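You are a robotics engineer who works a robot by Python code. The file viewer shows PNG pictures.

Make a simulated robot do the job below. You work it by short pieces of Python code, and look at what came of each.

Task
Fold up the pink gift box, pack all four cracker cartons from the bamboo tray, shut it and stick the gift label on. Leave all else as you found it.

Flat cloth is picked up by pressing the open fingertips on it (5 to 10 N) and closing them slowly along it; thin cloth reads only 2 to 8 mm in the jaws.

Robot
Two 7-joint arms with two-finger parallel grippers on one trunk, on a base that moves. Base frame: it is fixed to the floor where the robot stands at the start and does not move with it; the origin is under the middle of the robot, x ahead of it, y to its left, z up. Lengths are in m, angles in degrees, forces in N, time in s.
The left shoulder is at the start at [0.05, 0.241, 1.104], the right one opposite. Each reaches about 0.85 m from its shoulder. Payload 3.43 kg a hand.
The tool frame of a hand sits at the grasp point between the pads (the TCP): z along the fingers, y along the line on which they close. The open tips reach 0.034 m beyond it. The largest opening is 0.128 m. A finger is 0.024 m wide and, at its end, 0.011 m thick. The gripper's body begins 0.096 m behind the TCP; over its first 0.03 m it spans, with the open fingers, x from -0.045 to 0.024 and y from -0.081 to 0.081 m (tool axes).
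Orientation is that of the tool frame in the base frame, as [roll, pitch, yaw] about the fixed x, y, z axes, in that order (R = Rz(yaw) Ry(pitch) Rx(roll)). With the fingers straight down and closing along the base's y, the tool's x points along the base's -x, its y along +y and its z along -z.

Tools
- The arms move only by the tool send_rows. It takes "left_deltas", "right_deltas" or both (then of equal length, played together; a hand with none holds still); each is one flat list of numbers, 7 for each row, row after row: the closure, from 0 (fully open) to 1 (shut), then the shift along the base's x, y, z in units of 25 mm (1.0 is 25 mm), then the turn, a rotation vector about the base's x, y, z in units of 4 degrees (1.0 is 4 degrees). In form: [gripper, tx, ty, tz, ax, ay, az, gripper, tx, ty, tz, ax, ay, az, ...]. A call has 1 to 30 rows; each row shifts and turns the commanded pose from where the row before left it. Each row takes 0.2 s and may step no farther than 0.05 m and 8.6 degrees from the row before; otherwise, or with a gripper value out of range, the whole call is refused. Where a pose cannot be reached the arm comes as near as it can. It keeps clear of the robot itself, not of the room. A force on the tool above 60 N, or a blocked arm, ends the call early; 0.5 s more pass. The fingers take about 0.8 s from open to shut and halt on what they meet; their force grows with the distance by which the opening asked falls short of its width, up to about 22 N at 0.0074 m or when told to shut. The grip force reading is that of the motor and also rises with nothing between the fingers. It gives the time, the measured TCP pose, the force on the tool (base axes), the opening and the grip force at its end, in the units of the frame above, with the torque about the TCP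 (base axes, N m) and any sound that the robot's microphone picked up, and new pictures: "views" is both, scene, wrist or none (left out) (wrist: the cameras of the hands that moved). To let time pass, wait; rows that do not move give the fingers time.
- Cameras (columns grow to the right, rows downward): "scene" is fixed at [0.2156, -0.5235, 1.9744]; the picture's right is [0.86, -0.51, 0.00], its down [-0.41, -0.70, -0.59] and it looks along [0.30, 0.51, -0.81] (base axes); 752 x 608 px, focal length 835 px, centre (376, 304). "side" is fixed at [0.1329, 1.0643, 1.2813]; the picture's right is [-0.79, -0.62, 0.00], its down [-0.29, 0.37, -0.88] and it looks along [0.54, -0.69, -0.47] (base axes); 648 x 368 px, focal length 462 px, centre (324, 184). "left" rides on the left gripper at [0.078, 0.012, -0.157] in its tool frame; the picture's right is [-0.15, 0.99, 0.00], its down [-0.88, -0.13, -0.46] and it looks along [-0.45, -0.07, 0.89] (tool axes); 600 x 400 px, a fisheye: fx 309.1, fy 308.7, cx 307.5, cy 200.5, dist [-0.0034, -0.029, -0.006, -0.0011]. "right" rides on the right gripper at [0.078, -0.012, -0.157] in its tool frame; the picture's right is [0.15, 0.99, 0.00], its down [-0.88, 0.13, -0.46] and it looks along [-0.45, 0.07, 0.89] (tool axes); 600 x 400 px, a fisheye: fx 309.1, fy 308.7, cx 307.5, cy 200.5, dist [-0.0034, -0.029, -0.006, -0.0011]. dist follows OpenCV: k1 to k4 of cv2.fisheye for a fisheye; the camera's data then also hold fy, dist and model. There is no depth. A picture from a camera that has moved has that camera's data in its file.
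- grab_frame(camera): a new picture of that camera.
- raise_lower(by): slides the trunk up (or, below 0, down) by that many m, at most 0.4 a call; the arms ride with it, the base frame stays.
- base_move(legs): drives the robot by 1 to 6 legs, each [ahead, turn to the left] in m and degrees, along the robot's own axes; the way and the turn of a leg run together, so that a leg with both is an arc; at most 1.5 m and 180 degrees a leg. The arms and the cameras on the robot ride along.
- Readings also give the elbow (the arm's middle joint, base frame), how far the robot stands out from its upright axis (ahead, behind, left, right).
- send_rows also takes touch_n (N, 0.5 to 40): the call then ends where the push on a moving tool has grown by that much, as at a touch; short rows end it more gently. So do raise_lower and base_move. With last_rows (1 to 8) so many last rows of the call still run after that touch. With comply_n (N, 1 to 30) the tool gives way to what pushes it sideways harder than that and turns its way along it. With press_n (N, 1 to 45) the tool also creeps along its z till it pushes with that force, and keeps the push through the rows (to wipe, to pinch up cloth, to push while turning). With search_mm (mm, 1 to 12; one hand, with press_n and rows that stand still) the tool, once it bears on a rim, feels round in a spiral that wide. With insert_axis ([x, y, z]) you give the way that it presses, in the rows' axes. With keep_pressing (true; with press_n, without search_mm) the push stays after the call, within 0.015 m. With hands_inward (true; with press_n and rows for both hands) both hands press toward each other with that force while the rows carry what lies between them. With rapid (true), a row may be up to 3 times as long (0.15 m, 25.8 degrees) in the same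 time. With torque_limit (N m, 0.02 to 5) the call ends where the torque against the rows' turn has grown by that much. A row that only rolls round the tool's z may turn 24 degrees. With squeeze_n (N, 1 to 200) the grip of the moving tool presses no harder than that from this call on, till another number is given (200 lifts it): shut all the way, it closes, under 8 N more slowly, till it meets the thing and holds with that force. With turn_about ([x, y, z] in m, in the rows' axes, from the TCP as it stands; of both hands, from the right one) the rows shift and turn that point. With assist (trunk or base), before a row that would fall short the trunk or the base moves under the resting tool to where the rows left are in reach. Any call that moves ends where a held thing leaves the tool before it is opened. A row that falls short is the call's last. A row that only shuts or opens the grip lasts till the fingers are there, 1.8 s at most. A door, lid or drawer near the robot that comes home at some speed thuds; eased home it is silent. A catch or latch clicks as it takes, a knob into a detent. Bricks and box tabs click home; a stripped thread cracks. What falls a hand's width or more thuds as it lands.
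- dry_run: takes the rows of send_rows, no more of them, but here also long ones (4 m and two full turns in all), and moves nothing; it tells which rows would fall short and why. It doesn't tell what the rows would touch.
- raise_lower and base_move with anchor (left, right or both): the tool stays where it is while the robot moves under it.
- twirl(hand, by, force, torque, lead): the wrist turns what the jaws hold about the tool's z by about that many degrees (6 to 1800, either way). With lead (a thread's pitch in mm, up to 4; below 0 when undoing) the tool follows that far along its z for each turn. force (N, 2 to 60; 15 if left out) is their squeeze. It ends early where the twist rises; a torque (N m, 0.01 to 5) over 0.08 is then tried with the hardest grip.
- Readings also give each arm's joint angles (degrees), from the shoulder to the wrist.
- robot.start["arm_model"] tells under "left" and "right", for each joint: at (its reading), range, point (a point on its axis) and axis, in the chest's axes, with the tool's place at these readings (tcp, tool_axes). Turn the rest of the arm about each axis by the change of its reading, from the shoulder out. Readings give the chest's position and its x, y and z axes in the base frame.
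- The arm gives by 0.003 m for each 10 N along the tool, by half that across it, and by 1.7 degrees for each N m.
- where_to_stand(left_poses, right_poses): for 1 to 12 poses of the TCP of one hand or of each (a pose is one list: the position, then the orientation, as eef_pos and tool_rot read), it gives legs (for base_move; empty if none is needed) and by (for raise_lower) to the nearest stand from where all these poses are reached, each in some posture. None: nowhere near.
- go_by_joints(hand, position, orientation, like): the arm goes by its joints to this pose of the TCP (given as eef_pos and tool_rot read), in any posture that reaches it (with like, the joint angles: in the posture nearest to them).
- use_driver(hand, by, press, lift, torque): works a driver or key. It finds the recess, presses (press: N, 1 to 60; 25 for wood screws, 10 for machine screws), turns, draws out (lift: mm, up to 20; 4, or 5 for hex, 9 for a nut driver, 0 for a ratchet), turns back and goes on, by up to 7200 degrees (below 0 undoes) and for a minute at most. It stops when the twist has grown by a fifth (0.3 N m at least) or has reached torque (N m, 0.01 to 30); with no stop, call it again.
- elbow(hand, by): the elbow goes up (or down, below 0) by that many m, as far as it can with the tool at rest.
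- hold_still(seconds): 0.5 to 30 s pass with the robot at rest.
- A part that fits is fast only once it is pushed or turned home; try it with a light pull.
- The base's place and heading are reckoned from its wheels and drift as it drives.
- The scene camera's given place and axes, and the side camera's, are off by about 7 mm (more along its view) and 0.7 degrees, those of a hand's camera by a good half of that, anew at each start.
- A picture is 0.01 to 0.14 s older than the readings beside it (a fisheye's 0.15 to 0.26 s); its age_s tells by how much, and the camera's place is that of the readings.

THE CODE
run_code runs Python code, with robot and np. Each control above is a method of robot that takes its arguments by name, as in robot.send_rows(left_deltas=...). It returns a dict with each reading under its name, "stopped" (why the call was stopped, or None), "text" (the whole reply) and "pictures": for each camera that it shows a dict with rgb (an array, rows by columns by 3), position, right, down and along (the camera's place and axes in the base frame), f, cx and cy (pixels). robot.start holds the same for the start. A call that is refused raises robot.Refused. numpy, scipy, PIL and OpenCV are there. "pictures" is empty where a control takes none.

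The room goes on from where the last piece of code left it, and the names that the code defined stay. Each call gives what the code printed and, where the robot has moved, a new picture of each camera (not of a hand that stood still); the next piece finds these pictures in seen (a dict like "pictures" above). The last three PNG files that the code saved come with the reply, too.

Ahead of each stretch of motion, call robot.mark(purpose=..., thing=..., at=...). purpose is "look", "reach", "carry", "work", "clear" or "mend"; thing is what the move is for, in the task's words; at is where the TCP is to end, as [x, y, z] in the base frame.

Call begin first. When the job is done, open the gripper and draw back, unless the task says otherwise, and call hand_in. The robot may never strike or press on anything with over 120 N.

Request:
begin()

```text
The code runs in /workdir/runs/start0.
t: 0.0
left_eef_pos: [0.4501, 0.2887, 1.0416]
left_tool_rot: [-180.0, 0.0, -179.9]
left_contact_force: [0.4, -0.6, -0.1]
left_wrist_torque: [0.02, -0.01, -0.03]
left_grip_width: 0.128
left_finger_force: 0.0
left_joint angles: [100.1, 51.7, -71.8, 95.5, -80.4, 115.2, -133.0]
left_elbow: [0.2547, 0.4712, 1.1474]
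right_eef_pos: [0.4293, -0.0997, 1.0369]
right_tool_rot: [-180.0, 0.0, -180.0]
right_contact_force: [0.5, 0.1, -0.5]
right_wrist_torque: [-0.01, 0.02, 0.0]
right_grip_width: 0.1279
right_finger_force: 0.1
right_joint angles: [97.0, 25.2, -67.6, 95.9, -80.3, 114.4, -105.9]
right_elbow: [0.3359, -0.3548, 1.1479]
trunk travel left (down, up): [-0.275, 0.126]
robot x, y, heading: [0.0005, 0.0013, -0.1]
stands out: [0.499, 0.28, 0.542, 0.424]
chest position: [-0.0006, -0.0009, 1.1037]
chest axes: [[1.0, 0.0, 0.0], [0.0, 1.0, 0.0], [0.0, 0.0, 1.0]]
at 0 s; pictures: scene, right, left, side
```

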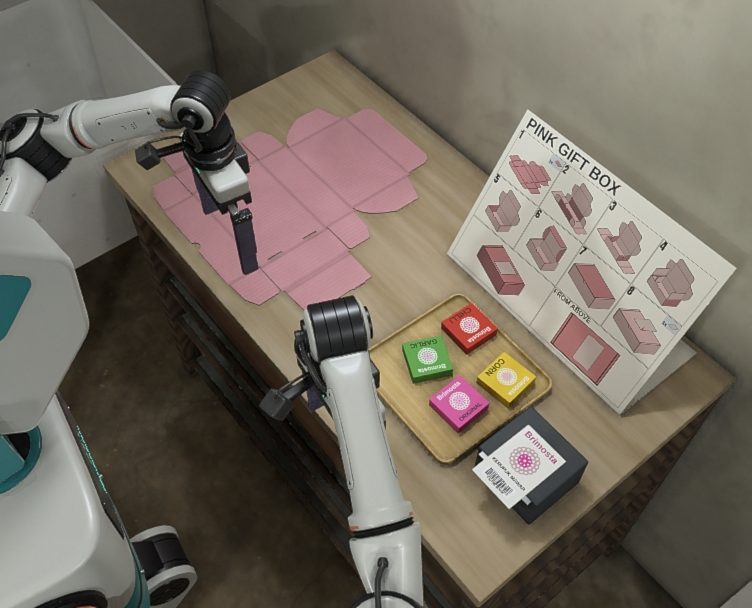

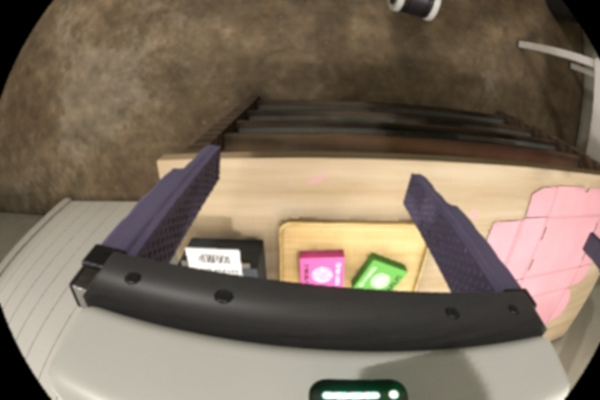

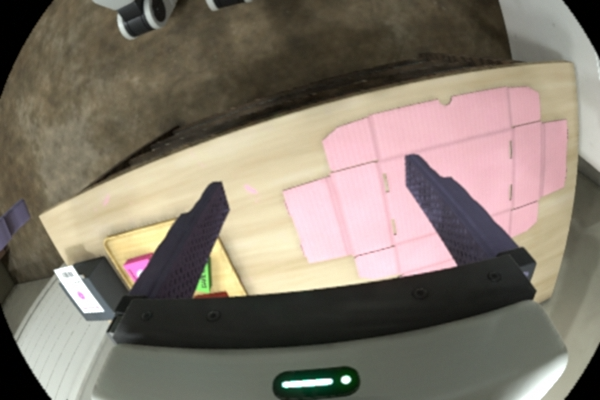

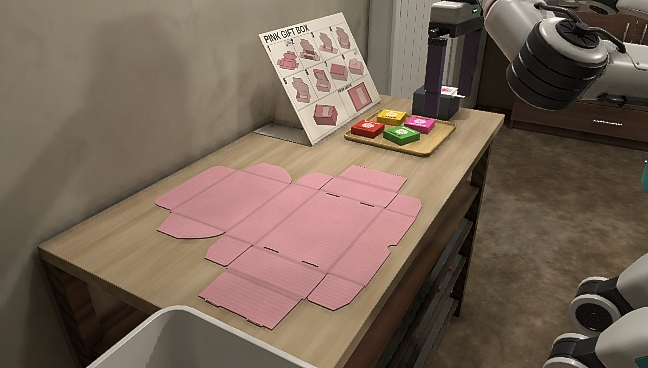

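```python
from PIL import Image
import cv2, json
P=robot.start['pictures']
for k,v in P.items():
    print(k,{a:(b if a!='rgb' else b.shape) for a,b in v.items()})
print({k:v for k,v in robot.start.items() if k not in('pictures','text')})
def crop(img,x0,y0,x1,y1,s,name):
    im=Image.fromarray(img[y0:y1,x0:x1]).resize(((x1-x0)*s,(y1-y0)*s),Image.LANCZOS); im.save(name)
crop(P['scene']['rgb'],435,100,745,425,4,'card.png')
crop(P['scene']['rgb'],100,60,450,340,4,'blank.png')
crop(P['side']['rgb'],130,140,450,350,4,'blank_side.png')
```

```text
scene {'position': array([ 0.2156, -0.5235,  1.9744]), 'right': array([ 0.8598, -0.5106,  0.    ]), 'down': array([-0.4131, -0.6956, -0.5878]), 'along': array([ 0.3002,  0.5054, -0.809 ]), 'f': 835.2, 'cx': 376.0, 'cy': 304.0, 'age_s': 0.067, 'rgb': (608, 752, 3)}
right {'position': array([ 0.3516, -0.1116,  1.1953]), 'right': array([-1.467e-01,  9.891e-01, -7.000e-04]), 'down': array([0.8798, 0.1308, 0.4569]), 'along': array([ 0.4521,  0.0663, -0.8895]), 'f': 309.1, 'cx': 307.5, 'cy': 200.5, 'fy': 308.7, 'dist': array([-0.0034, -0.029 , -0.006 , -0.0011]), 'model': 'fisheye', 'age_s': 0.156, 'rgb': (400, 600, 3)}
left {'position': array([0.3736, 0.3003, 1.1973]), 'right': array([ 1.461e-01,  9.893e-01, -2.000e-04]), 'down': array([ 0.8802, -0.1298,  0.4566]), 'along': array([ 0.4517, -0.0669, -0.8897]), 'f': 309.1, 'cx': 307.5, 'cy': 200.5, 'fy': 308.7, 'dist': array([-0.0034, -0.029 , -0.006 , -0.0011]), 'model': 'fisheye', 'age_s': 0.245, 'rgb': (400, 600, 3)}
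side {'position': array([0.1329, 1.0643, 1.2813]), 'right': array([-0.7861, -0.618 ,  0.    ]), 'down': array([-0.2919,  0.3713, -0.8814]), 'along': array([ 0.5448, -0.6929, -0.4723]), 'f': 462.1, 'cx': 324.0, 'cy': 184.0, 'age_s': 0.091, 'rgb': (368, 648, 3)}
{'stopped': None, 't': 0.0, 'left_eef_pos': [0.4501, 0.2887, 1.0416], 'left_tool_rot': [-180.0, 0.0, -179.9], 'left_contact_force': [0.4, -0.6, -0.1], 'left_wrist_torque': [0.02, -0.01, -0.03], 'left_grip_width': 0.128, 'left_finger_force': 0.0, 'left_joint angles': [100.1, 51.7, -71.8, 95.5, -80.4, 115.2, -133.0], 'left_elbow': [0.2547, 0.4712, 1.1474], 'right_eef_pos': [0.4293, -0.0997, 1.0369], 'right_tool_rot': [-180.0, 0.0, -180.0], 'right_contact_force': [0.5, 0.1, -0.5], 'right_wrist_torque': [-0.01, 0.02, 0.0], 'right_grip_width': 0.1279, 'right_finger_force': 0.1, 'right_joint angles': [97.0, 25.2, -67.6, 95.9, -80.3, 114.4, -105.9], 'right_elbow': [0.3359, -0.3548, 1.1479], 'trunk travel left (down, up)': [-0.275, 0.126], 'robot x, y, heading': [0.0005, 0.0013, -0.1], 'stands out': [0.499, 0.28, 0.542, 0.424], 'chest position': [-0.0006, -0.0009, 1.1037], 'chest axes': [[1.0, 0.0, 0.0], [0.0, 1.0, 0.0], [0.0, 0.0, 1.0]], 'arm_model': {'left': {'at': [100.15, 51.72, -71.83, 95.51, -80.4, 115.16, -132.97], 'range': [[-66.0, 170.0], [-23.0, 147.0], [-147.0, 147.0], [2.0, 144.0], [-164.0, 164.0], [-115.0, 115.0], [-172.0, 172.0]], 'point': [[0.05, 0.1768, 0.0], [0.05, 0.2412, 0.0], [0.1067, 0.3142, 0.0101], [0.2526, 0.4727, 0.0426], [0.3254, 0.4237, 0.0865], [0.4513, 0.2889, 0.1734], [0.4514, 0.2888, 0.1184]], 'axis': [[0.0, -1.0, 0.0], [-0.1762, 0.0, 0.9844], [-0.6098, -0.785, -0.1091], [0.4084, -0.1932, -0.8921], [-0.6176, 0.6612, -0.4259], [0.7309, 0.6825, -0.0002], [-0.0004, 0.0007, 1.0]], 'slides': [False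, False, False, False, False, False, False], 'tcp': [0.4514, 0.2887, -0.0626], 'tool_axes': [[-1.0, -0.0012, -0.0004], [-0.0012, 1.0, -0.0007], [0.0004, -0.0007, -1.0]]}, 'right': {'at': [97.02, 25.2, -67.57, 95.9, -80.28, 114.4, -105.92], 'range': [[-66.0, 170.0], [-23.0, 147.0], [-147.0, 147.0], [2.0, 144.0], [-164.0, 164.0], [-115.0, 115.0], [-172.0, 172.0]], 'point': [[0.05, -0.1767, 0.0], [0.05, -0.2411, 0.0], [0.1335, -0.2808, 0.0103], [0.3353, -0.3564, 0.0428], [0.3778, -0.2791, 0.0855], [0.4288, -0.1005, 0.1698], [0.4288, -0.1005, 0.1148]], 'axis': [[0.0, -1.0, 0.0], [0.1221, 0.0, -0.9925], [0.898, -0.4258, 0.1105], [-0.2741, -0.3452, 0.8976], [0.25, 0.8757, 0.4131], [-0.9616, 0.2745, 0.0], [0.0, 0.0001, -1.0]], 'slides': [False, False, False, False, False, False, False], 'tcp': [0.4288, -0.1004, -0.0662], 'tool_axes': [[-1.0, 0.0001, 0.0], [0.0001, 1.0, 0.0001], [0.0, 0.0001, -1.0]]}}}
at 0 s; pictures: card.png, blank.png, blank_side.png
```

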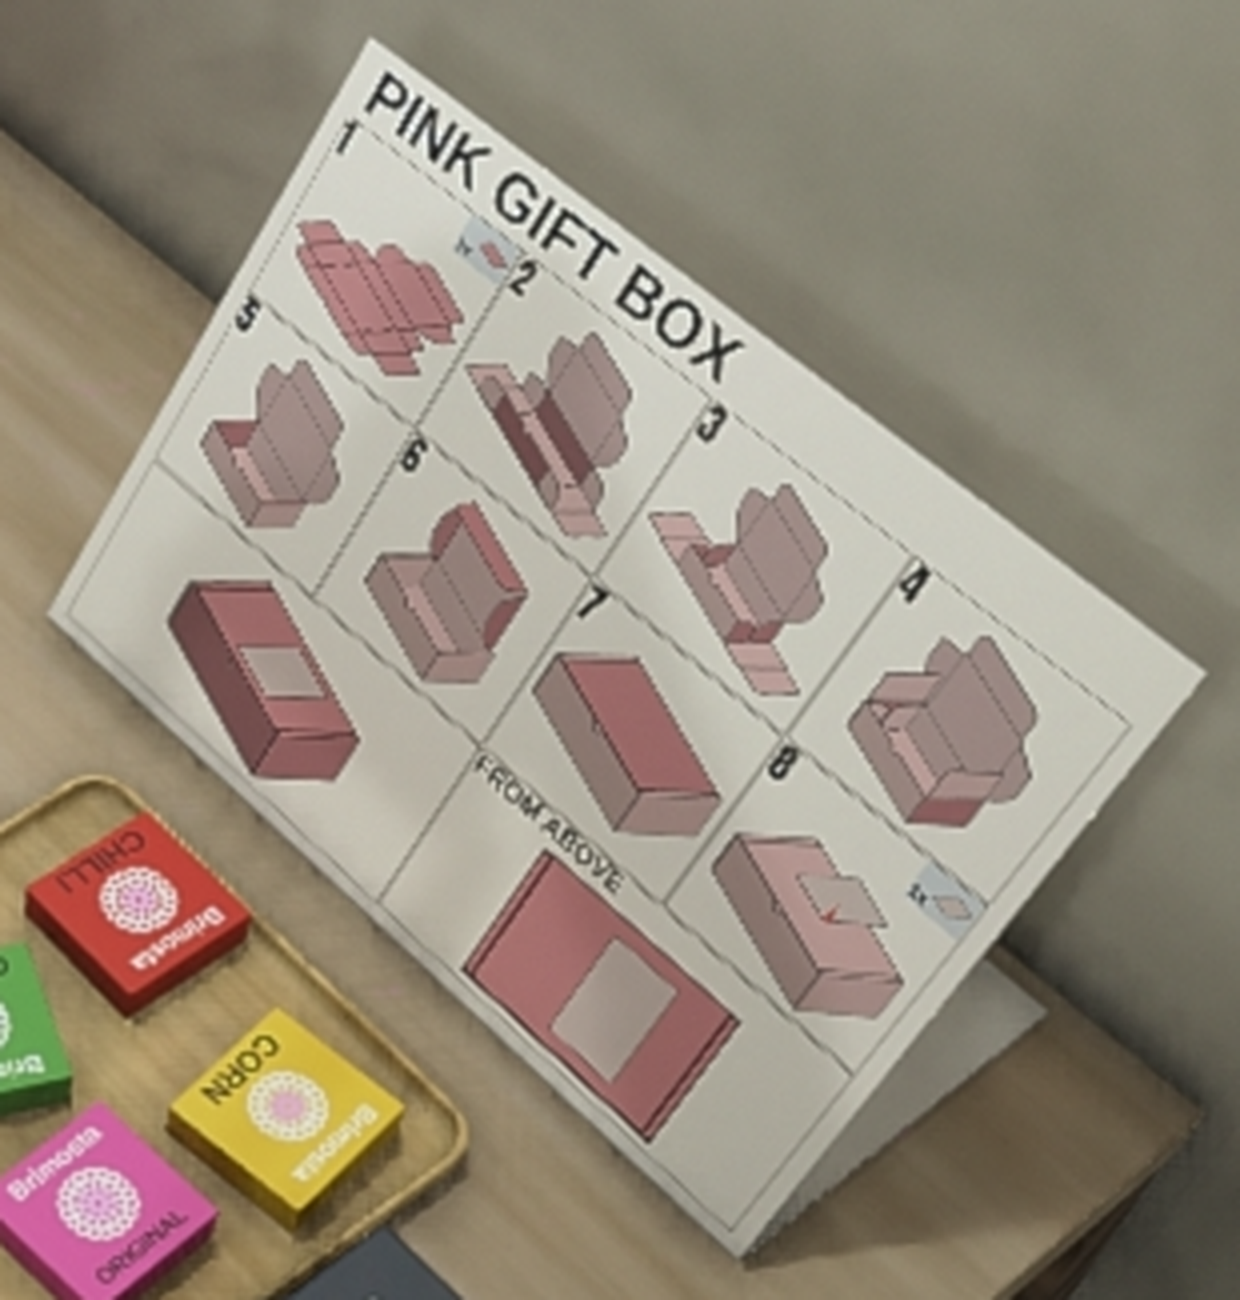

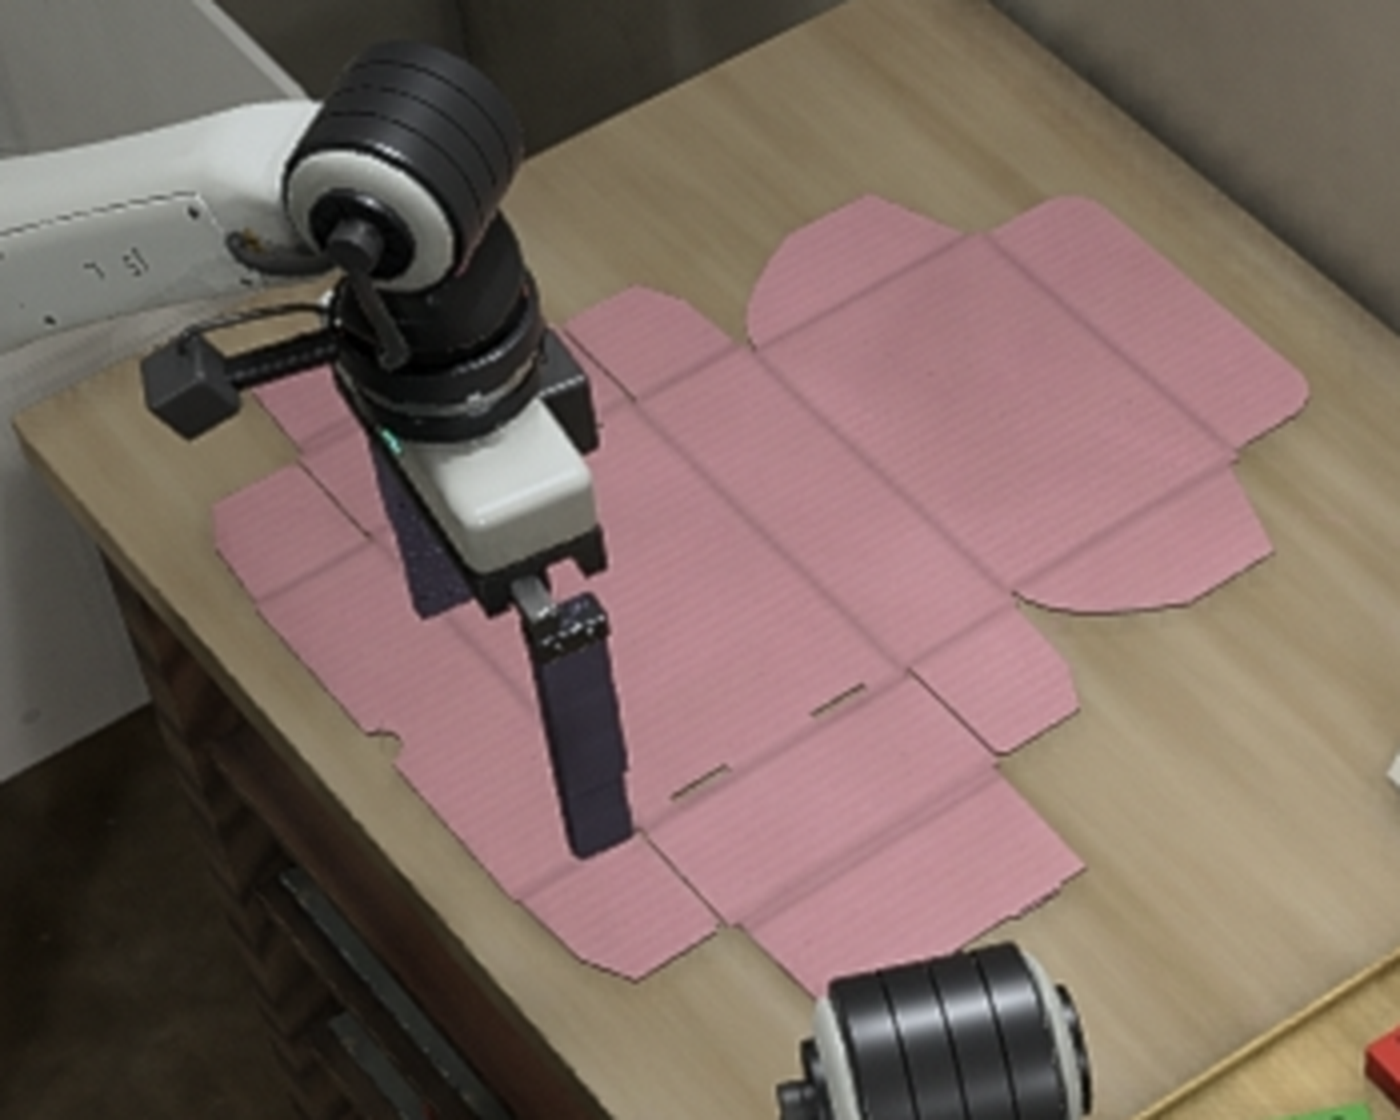

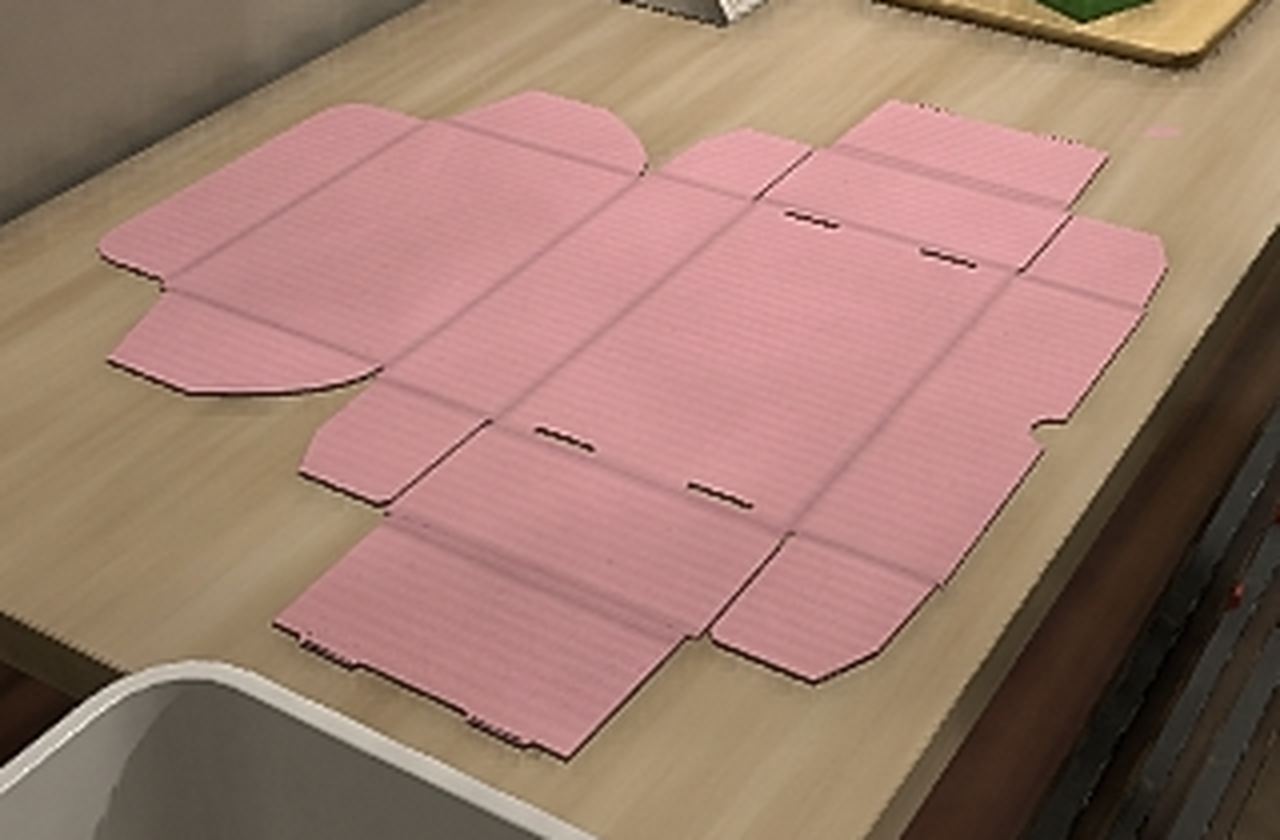

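```python
from scipy.spatial.transform import Rotation as Rot
def grab(cam,n=1):
    acc=None
    for i in range(n):
        r=robot.grab_frame(camera=cam)
        p=r['pictures'][cam]
        acc=p['rgb'].astype(float) if acc is None else acc+p['rgb']
    p=dict(p); p['rgb']=(acc/n).round().clip(0,255).astype(np.uint8)
    return p
S0=grab('scene',8); D0=grab('side',8); L0=grab('left',6); R0=grab('right',6)
def camR(p): return np.array([p['right'],p['down'],p['along']])
def ray(p,uv):
    uv=np.atleast_2d(np.array(uv,float))
    if p.get('model')=='fisheye':
        x=(uv[:,0]-p['cx'])/p['f']; y=(uv[:,1]-p['cy'])/p['fy']
        td=np.hypot(x,y); th=td.copy(); k=p['dist']
        for i in range(20):
            th=td/(1+k[0]*th**2+k[1]*th**4+k[2]*th**6+k[3]*th**8)
        s=np.sin(th)/np.maximum(td,1e-9)
        d=np.stack([x*s,y*s,np.cos(th)],1)
    else:
        d=np.stack([(uv[:,0]-p['cx'])/p['f'],(uv[:,1]-p['cy'])/p['f'],np.ones(len(uv))],1)
    d=d@camR(p); return d/np.linalg.norm(d,axis=1,keepdims=True)
def proj(p,X):
    X=np.atleast_2d(np.array(X,float)); c=(X-p['position'])@camR(p).T
    if p.get('model')=='fisheye':
        r=np.hypot(c[:,0],c[:,1]); th=np.arctan2(r,c[:,2]); k=p['dist']
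        td=th*(1+k[0]*th**2+k[1]*th**4+k[2]*th**6+k[3]*th**8)
        s=td/np.maximum(r,1e-9)
        return np.stack([p['cx']+p['f']*c[:,0]*s,p['cy']+p['fy']*c[:,1]*s],1)
    return np.stack([p['cx']+p['f']*c[:,0]/c[:,2],p['cy']+p['f']*c[:,1]/c[:,2]],1)
def onz(p,uv,z):
    d=ray(p,uv); t=(z-p['position'][2])/d[:,2]; return p['position']+d*t[:,None]
def tri(obs):
    A=np.zeros((3,3)); b=np.zeros(3)
    for p,uv in obs:
        d=ray(p,uv)[0]; M=np.eye(3)-np.outer(d,d); A+=M; b+=M@p['position']
    X=np.linalg.solve(A,b)
    return X,[np.round(proj(p,X)[0]-uv,1) for p,uv in obs]
def sc(u,v): return (100+(u+.5)/4-.5,60+(v+.5)/4-.5)
def sd(u,v): return (130+(u+.5)/4-.5,140+(v+.5)/4-.5)
pairs=[((910,668),(757,197)),((640,830),(1020,272)),((637,398),(490,421)),((370,537),(792,533)),((1238,460),(430,120)),((980,235),(163,288)),((1015,595),(643,175)),((752,348),(383,369)),((1085,870),(893,100))]
for a,b in pairs:
    print(tri([(S0,sc(*a)),(D0,sd(*b))]))
src=np.float32([[527.5,109.5],[736.5,268],[620,414],[447,253]]); dst=np.float32([[0,0],[1400,0],[1400,1000],[0,1000]])
H=cv2.getPerspectiveTransform(src,dst)
Image.fromarray(cv2.warpPerspective(S0['rgb'],H,(1400,1000),flags=cv2.INTER_CUBIC)).save('card.png')
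crop(L0['rgb'],260,60,600,300,4,'l0.png')
crop(S0['rgb'],350,280,620,540,4,'tray.png')
```

```text
(array([0.66306035, 0.40244603, 0.81275137]), [array([ 1.2, -1.8]), array([1.4, 1.1])])
(array([0.51489994, 0.3805585 , 0.81168418]), [array([ 1.7, -1.9]), array([1.9, 1.2])])
(array([0.63176903, 0.62690214, 0.81084996]), [array([ 0.8, -1.2]), array([1.2, 0.9])])
(array([0.48183726, 0.60659279, 0.81164011]), [array([ 1.2, -1.4]), array([1.8, 1.2])])
(array([0.86765336, 0.44331566, 0.80944787]), [array([ 1.3, -2.6]), array([1.9, 1.6])])
(array([0.83689922, 0.64664134, 0.8090143 ]), [array([ 0.7, -1.5]), array([1.3, 1.1])])
(array([0.72824444, 0.41894133, 0.81097903]), [array([ 1.1, -1.9]), array([1.5, 1.2])])
(array([0.6969316 , 0.62952095, 0.81144073]), [array([ 0.8, -1.5]), array([1.4, 1.1])])
(array([0.67421943, 0.26090009, 0.81146216]), [array([ 1.6, -2.3]), array([1.7, 1.2])])
at 0 s; pictures: card.png, l0.png, tray.png
```

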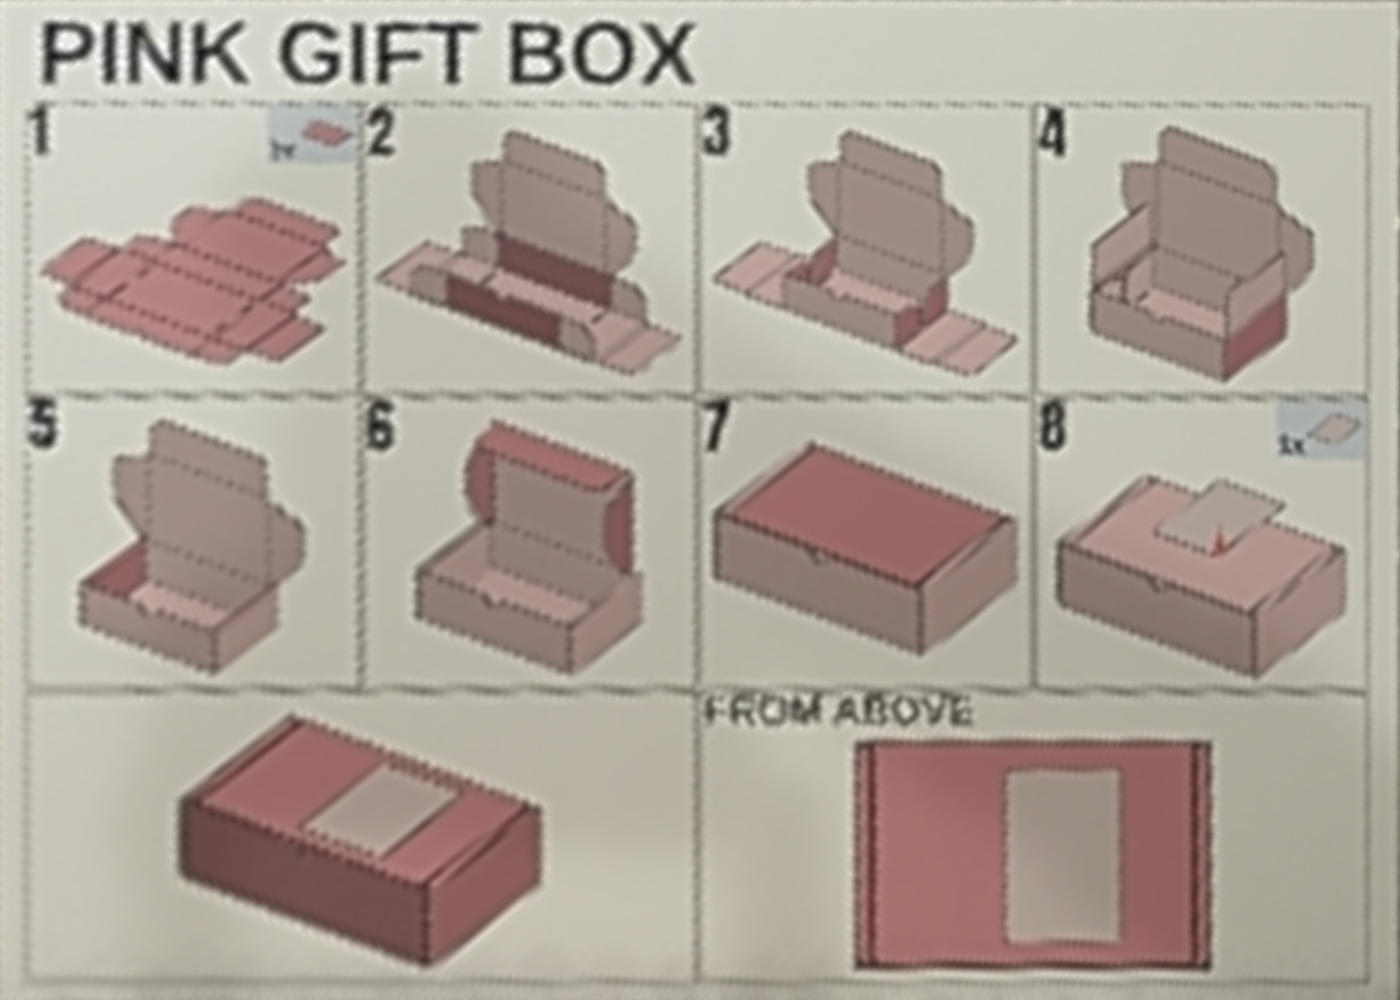

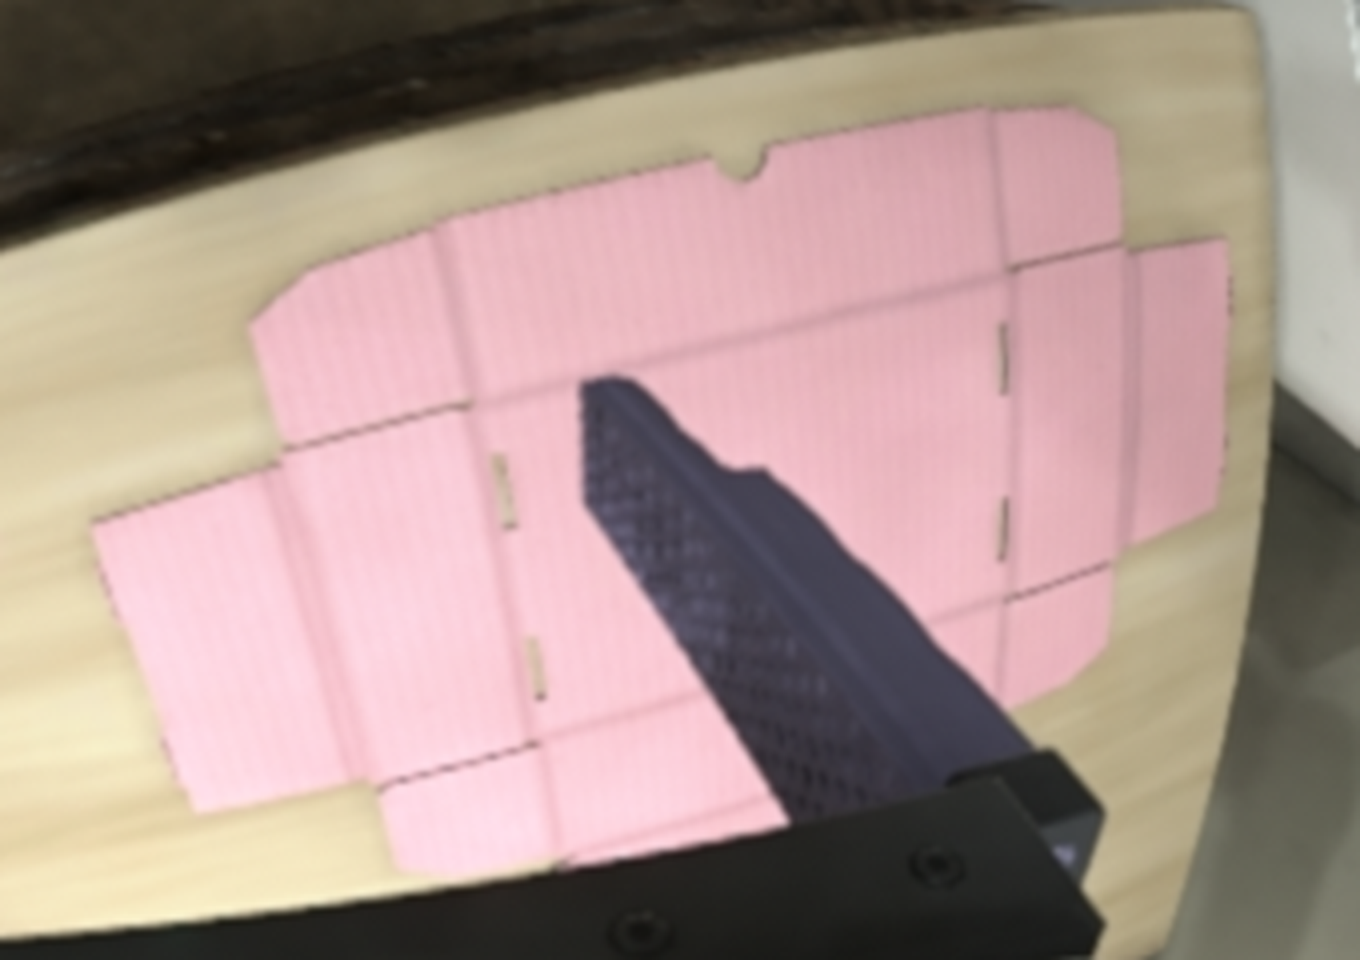

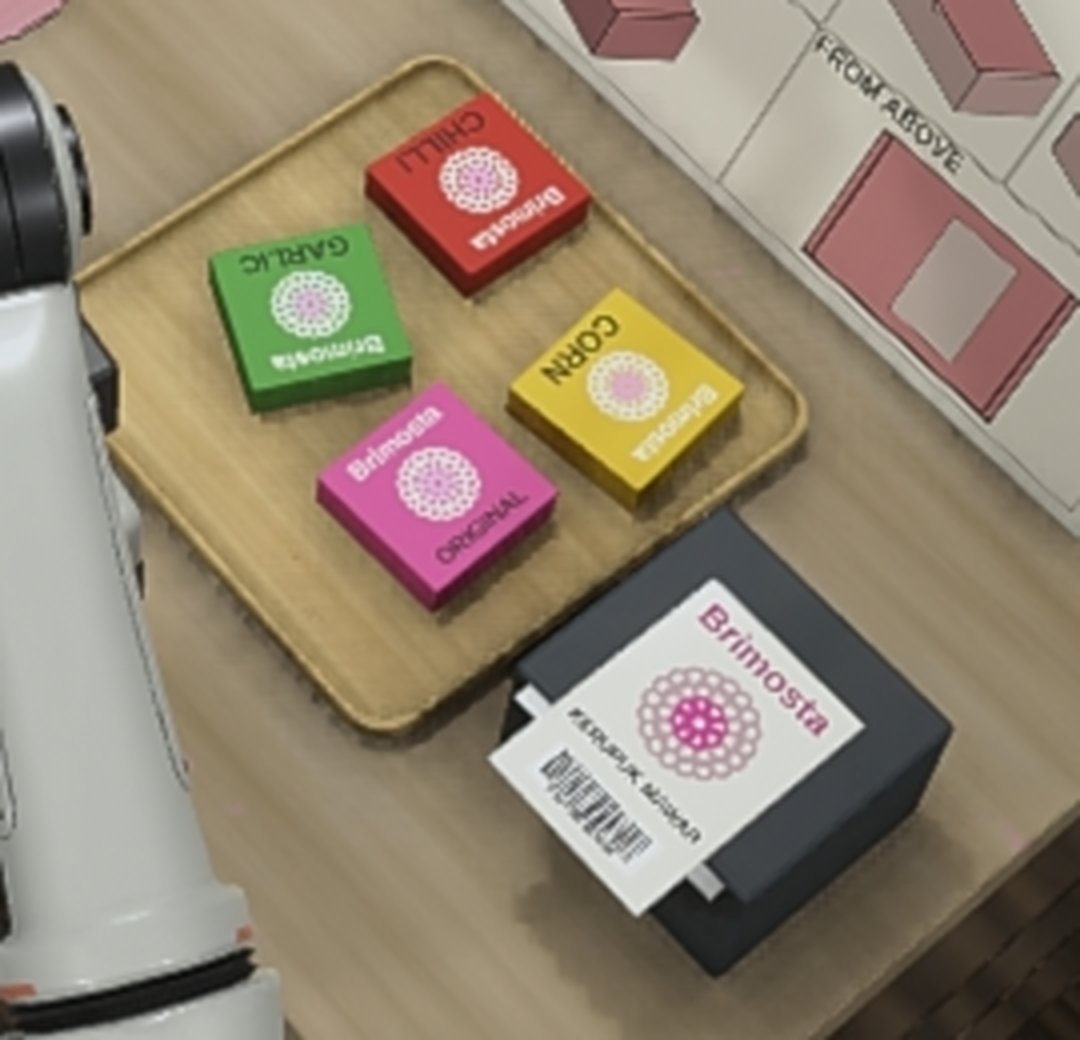

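```python
def ortho(p,z,x0,x1,y0,y1,res=0.0005,frame=None):
    # picture: up = +x, left = +y
    xs=np.arange(x1,x0,-res); ys=np.arange(y1,y0,-res)
    Y,X=np.meshgrid(ys,xs)
    pts=np.stack([X.ravel(),Y.ravel(),np.full(X.size,z)],1)
    if frame is not None: pts=frame(pts)
    uv=proj(p,pts).astype(np.float32)
    im=cv2.remap(p['rgb'],uv[:,0].reshape(X.shape),uv[:,1].reshape(X.shape),cv2.INTER_CUBIC)
    return im
def grid(im,x0,x1,y0,y1,res,step=0.05):
    im=im.copy()
    for x in np.arange(np.ceil(x0/step)*step,x1,step):
        r=int(round((x1-x)/res)); cv2.line(im,(0,r),(12,r),(0,0,255),1); cv2.putText(im,'%.2f'%x,(14,r+4),0,0.4,(0,0,255),1)
        for y in np.arange(np.ceil(y0/step)*step,y1,step):
            c=int(round((y1-y)/res)); cv2.drawMarker(im,(c,r),(0,0,255),cv2.MARKER_CROSS,7,1)
    for y in np.arange(np.ceil(y0/step)*step,y1,step):
        c=int(round((y1-y)/res)); cv2.putText(im,'%.2f'%y,(c-14,12),0,0.4,(0,0,255),1)
    return im
B=(0.36,0.98,0.18,0.84)
for p,n in((S0,'os'),(D0,'od'),(L0,'ol')):
    Image.fromarray(grid(ortho(p,0.811,*B),*B,0.0005)).save(n+'.png')
```

```text
at 0 s; pictures: os.png, od.png, ol.png
```

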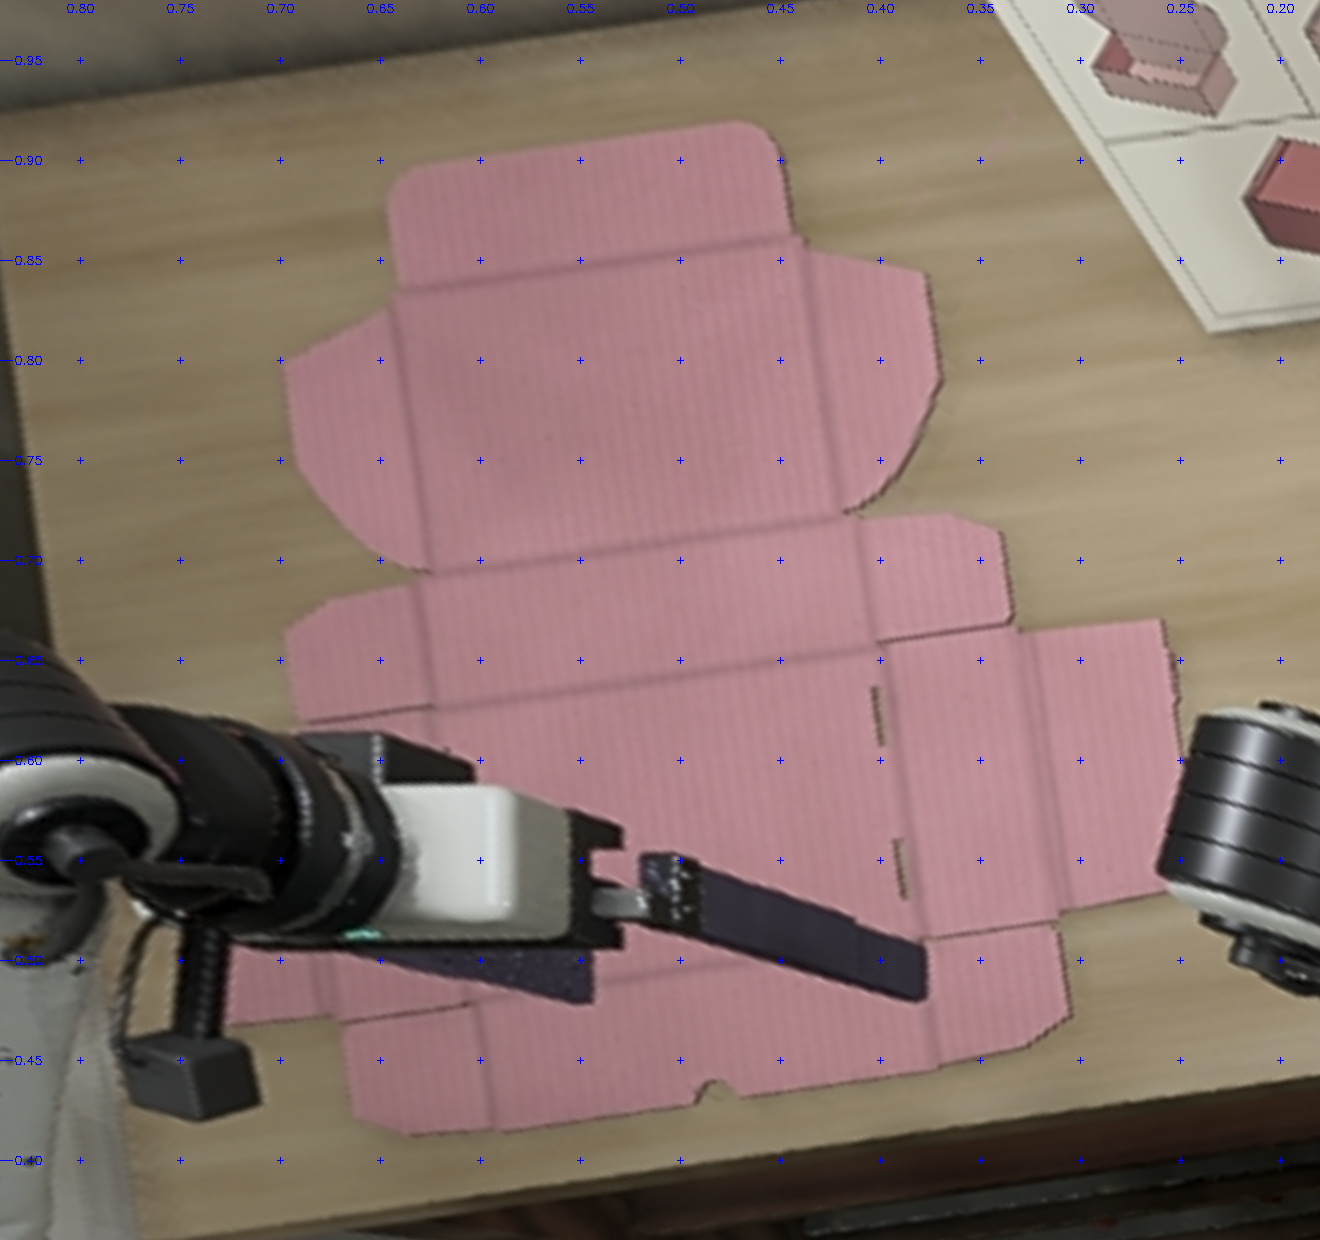

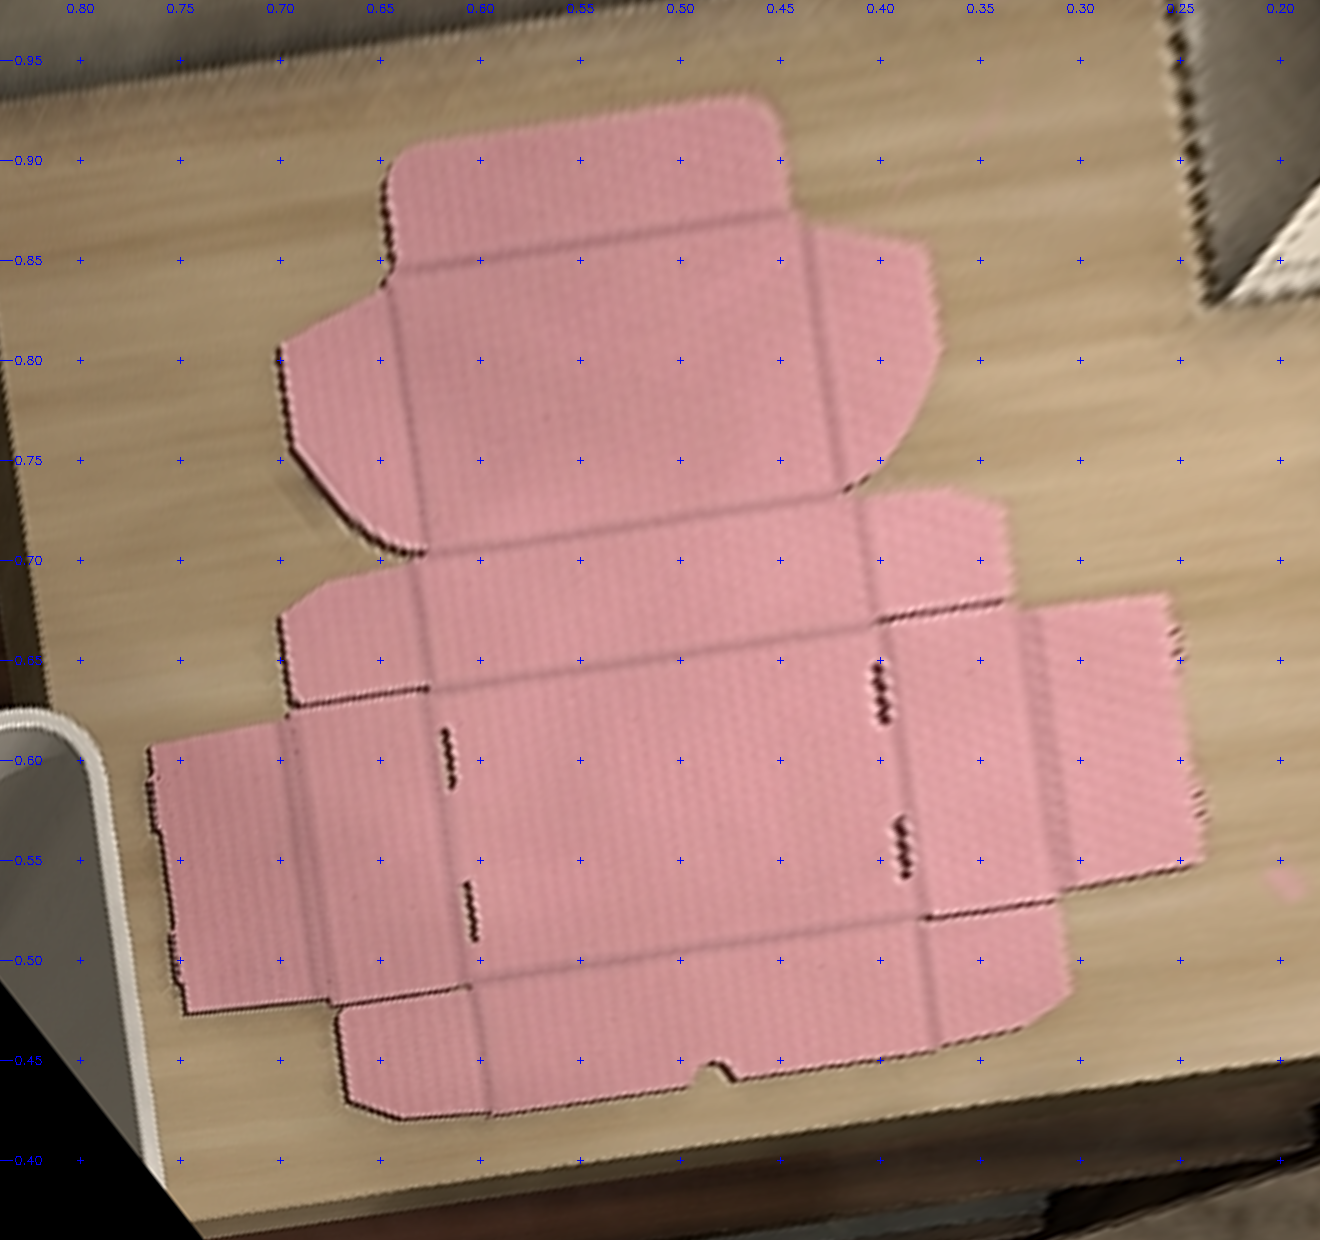

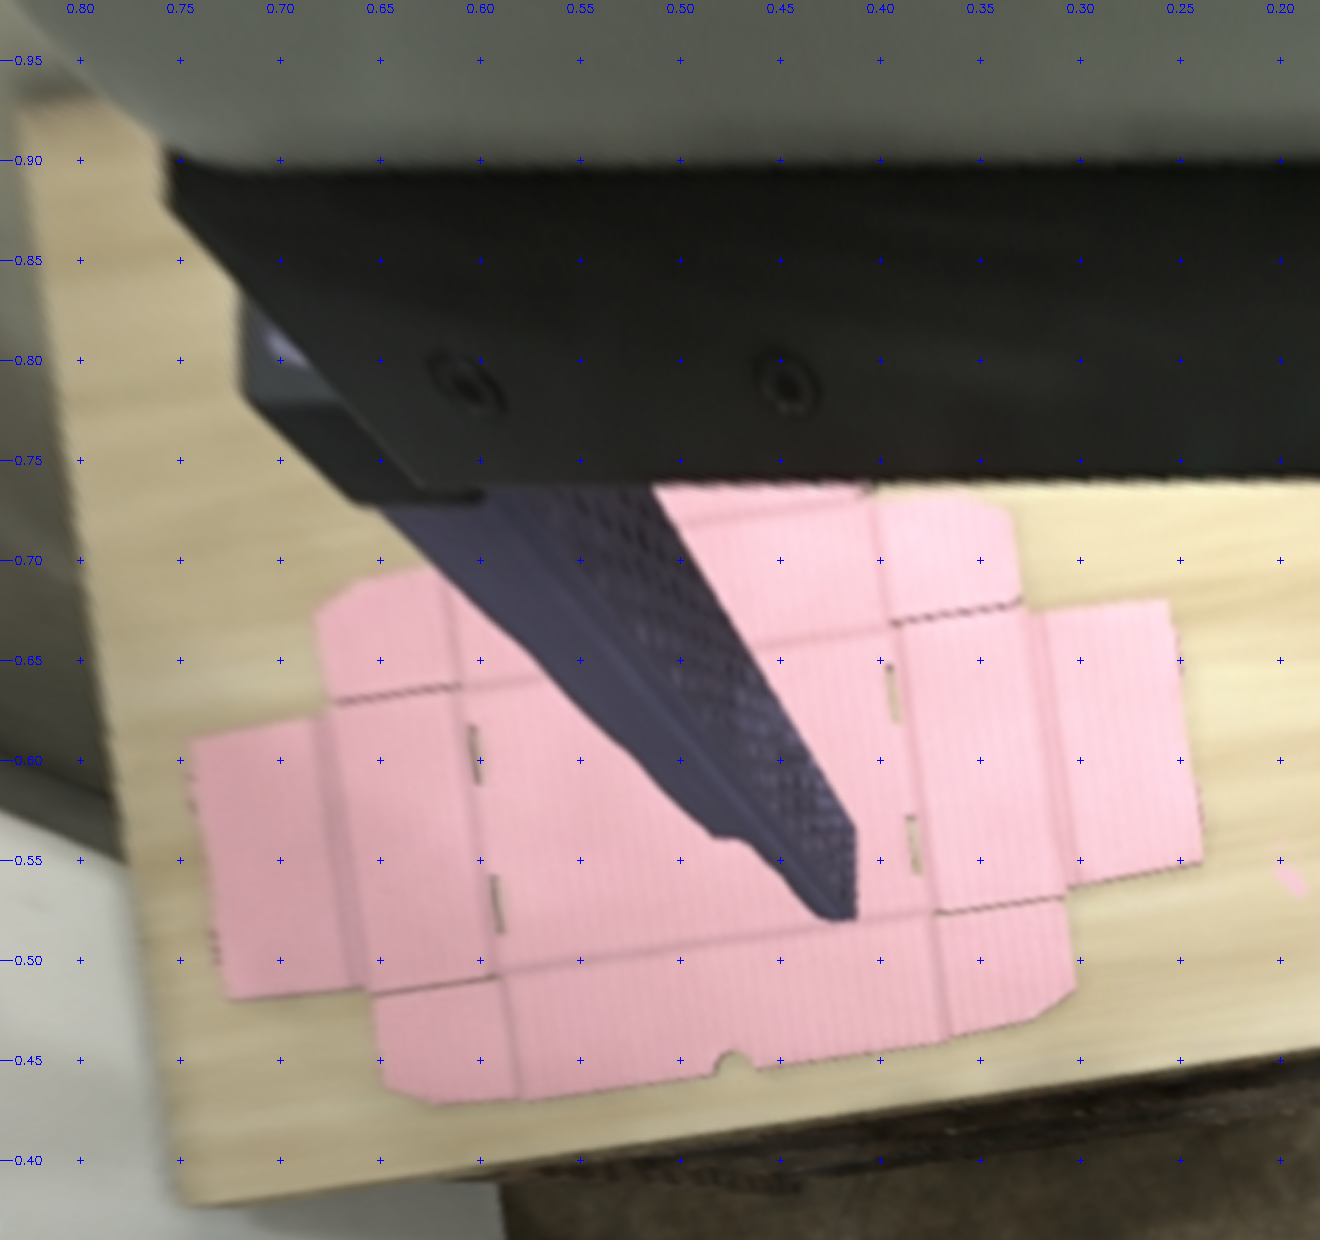

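```python
def o2uv(p,c,r,z=0.811,B=(0.36,0.98,0.18,0.84),res=0.0005):
    return proj(p,[B[1]-r*res,B[3]-c*res,z])[0]
# name: scene, side, left (ortho px)
M={
'slotRb0':((874,686),(877,664),(889,663)),
'slotRb1':((881,745),(885,723),(897,722)),
'slotRf0':((897,839),(900,817),(910,816)),
'slotRf1':((904,898),(907,878),(918,875)),
'slotLb0':(None,(446,729),(473,725)),
'slotLb1':(None,(453,789),(479,784)),
'slotLf0':(None,(467,882),(493,875)),
'slotLf1':(None,(475,941),(501,934)),
'cRb':((878,642),(878,621),(892,624)),
'cRf':((926,940),(926,918),(936,914)),
'cLb':((433,705),(430,688),(459,686)),
'cLf':((473,1004),(471,987),(499,977)),
'notch':((716,1080),(714,1062),(733,1051)),
'inRb':((1163,619),(1168,595),(1168,600)),
'inRf':(None,(1204,862),(1203,862)),
'inLb':(None,(150,746),(191,740)),
'inLf':(None,(186,1013),(228,1000)),
'earRf':((1072,1016),(1073,993),(1076,987)),
'earRb':((1002,533),(1005,509),(1011,513)),
'earLb':((284,634),(280,617),(314,612)),
'earLf':((354,1116),(348,1102),(383,1084)),
'dustL':((282,363),(280,346),None),
'dustR':((927,273),(927,246),None),
'dustR2':((943,381),(943,352),None),
'lidL':((396,291),(393,272),None),
'lidR':((800,238),(798,212),None),
'lidLb':((430,572),(427,553),None),
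'lidRb':((845,512),(845,491),None),
}
obs=[]
for k,v in M.items():
    for cam,p,q in zip(('scene','side','left'),(S0,D0,L0),v):
        if q is not None: obs.append((cam,k,o2uv(p,*q)))
crop(S0['rgb'],130,120,290,290,7,'a.png')
crop(D0['rgb'],380,0,510,160,7,'b.png')
crop(R0['rgb'],130,130,600,330,3,'c.png')
```

```text
at 0 s; pictures: a.png, b.png, c.png
```

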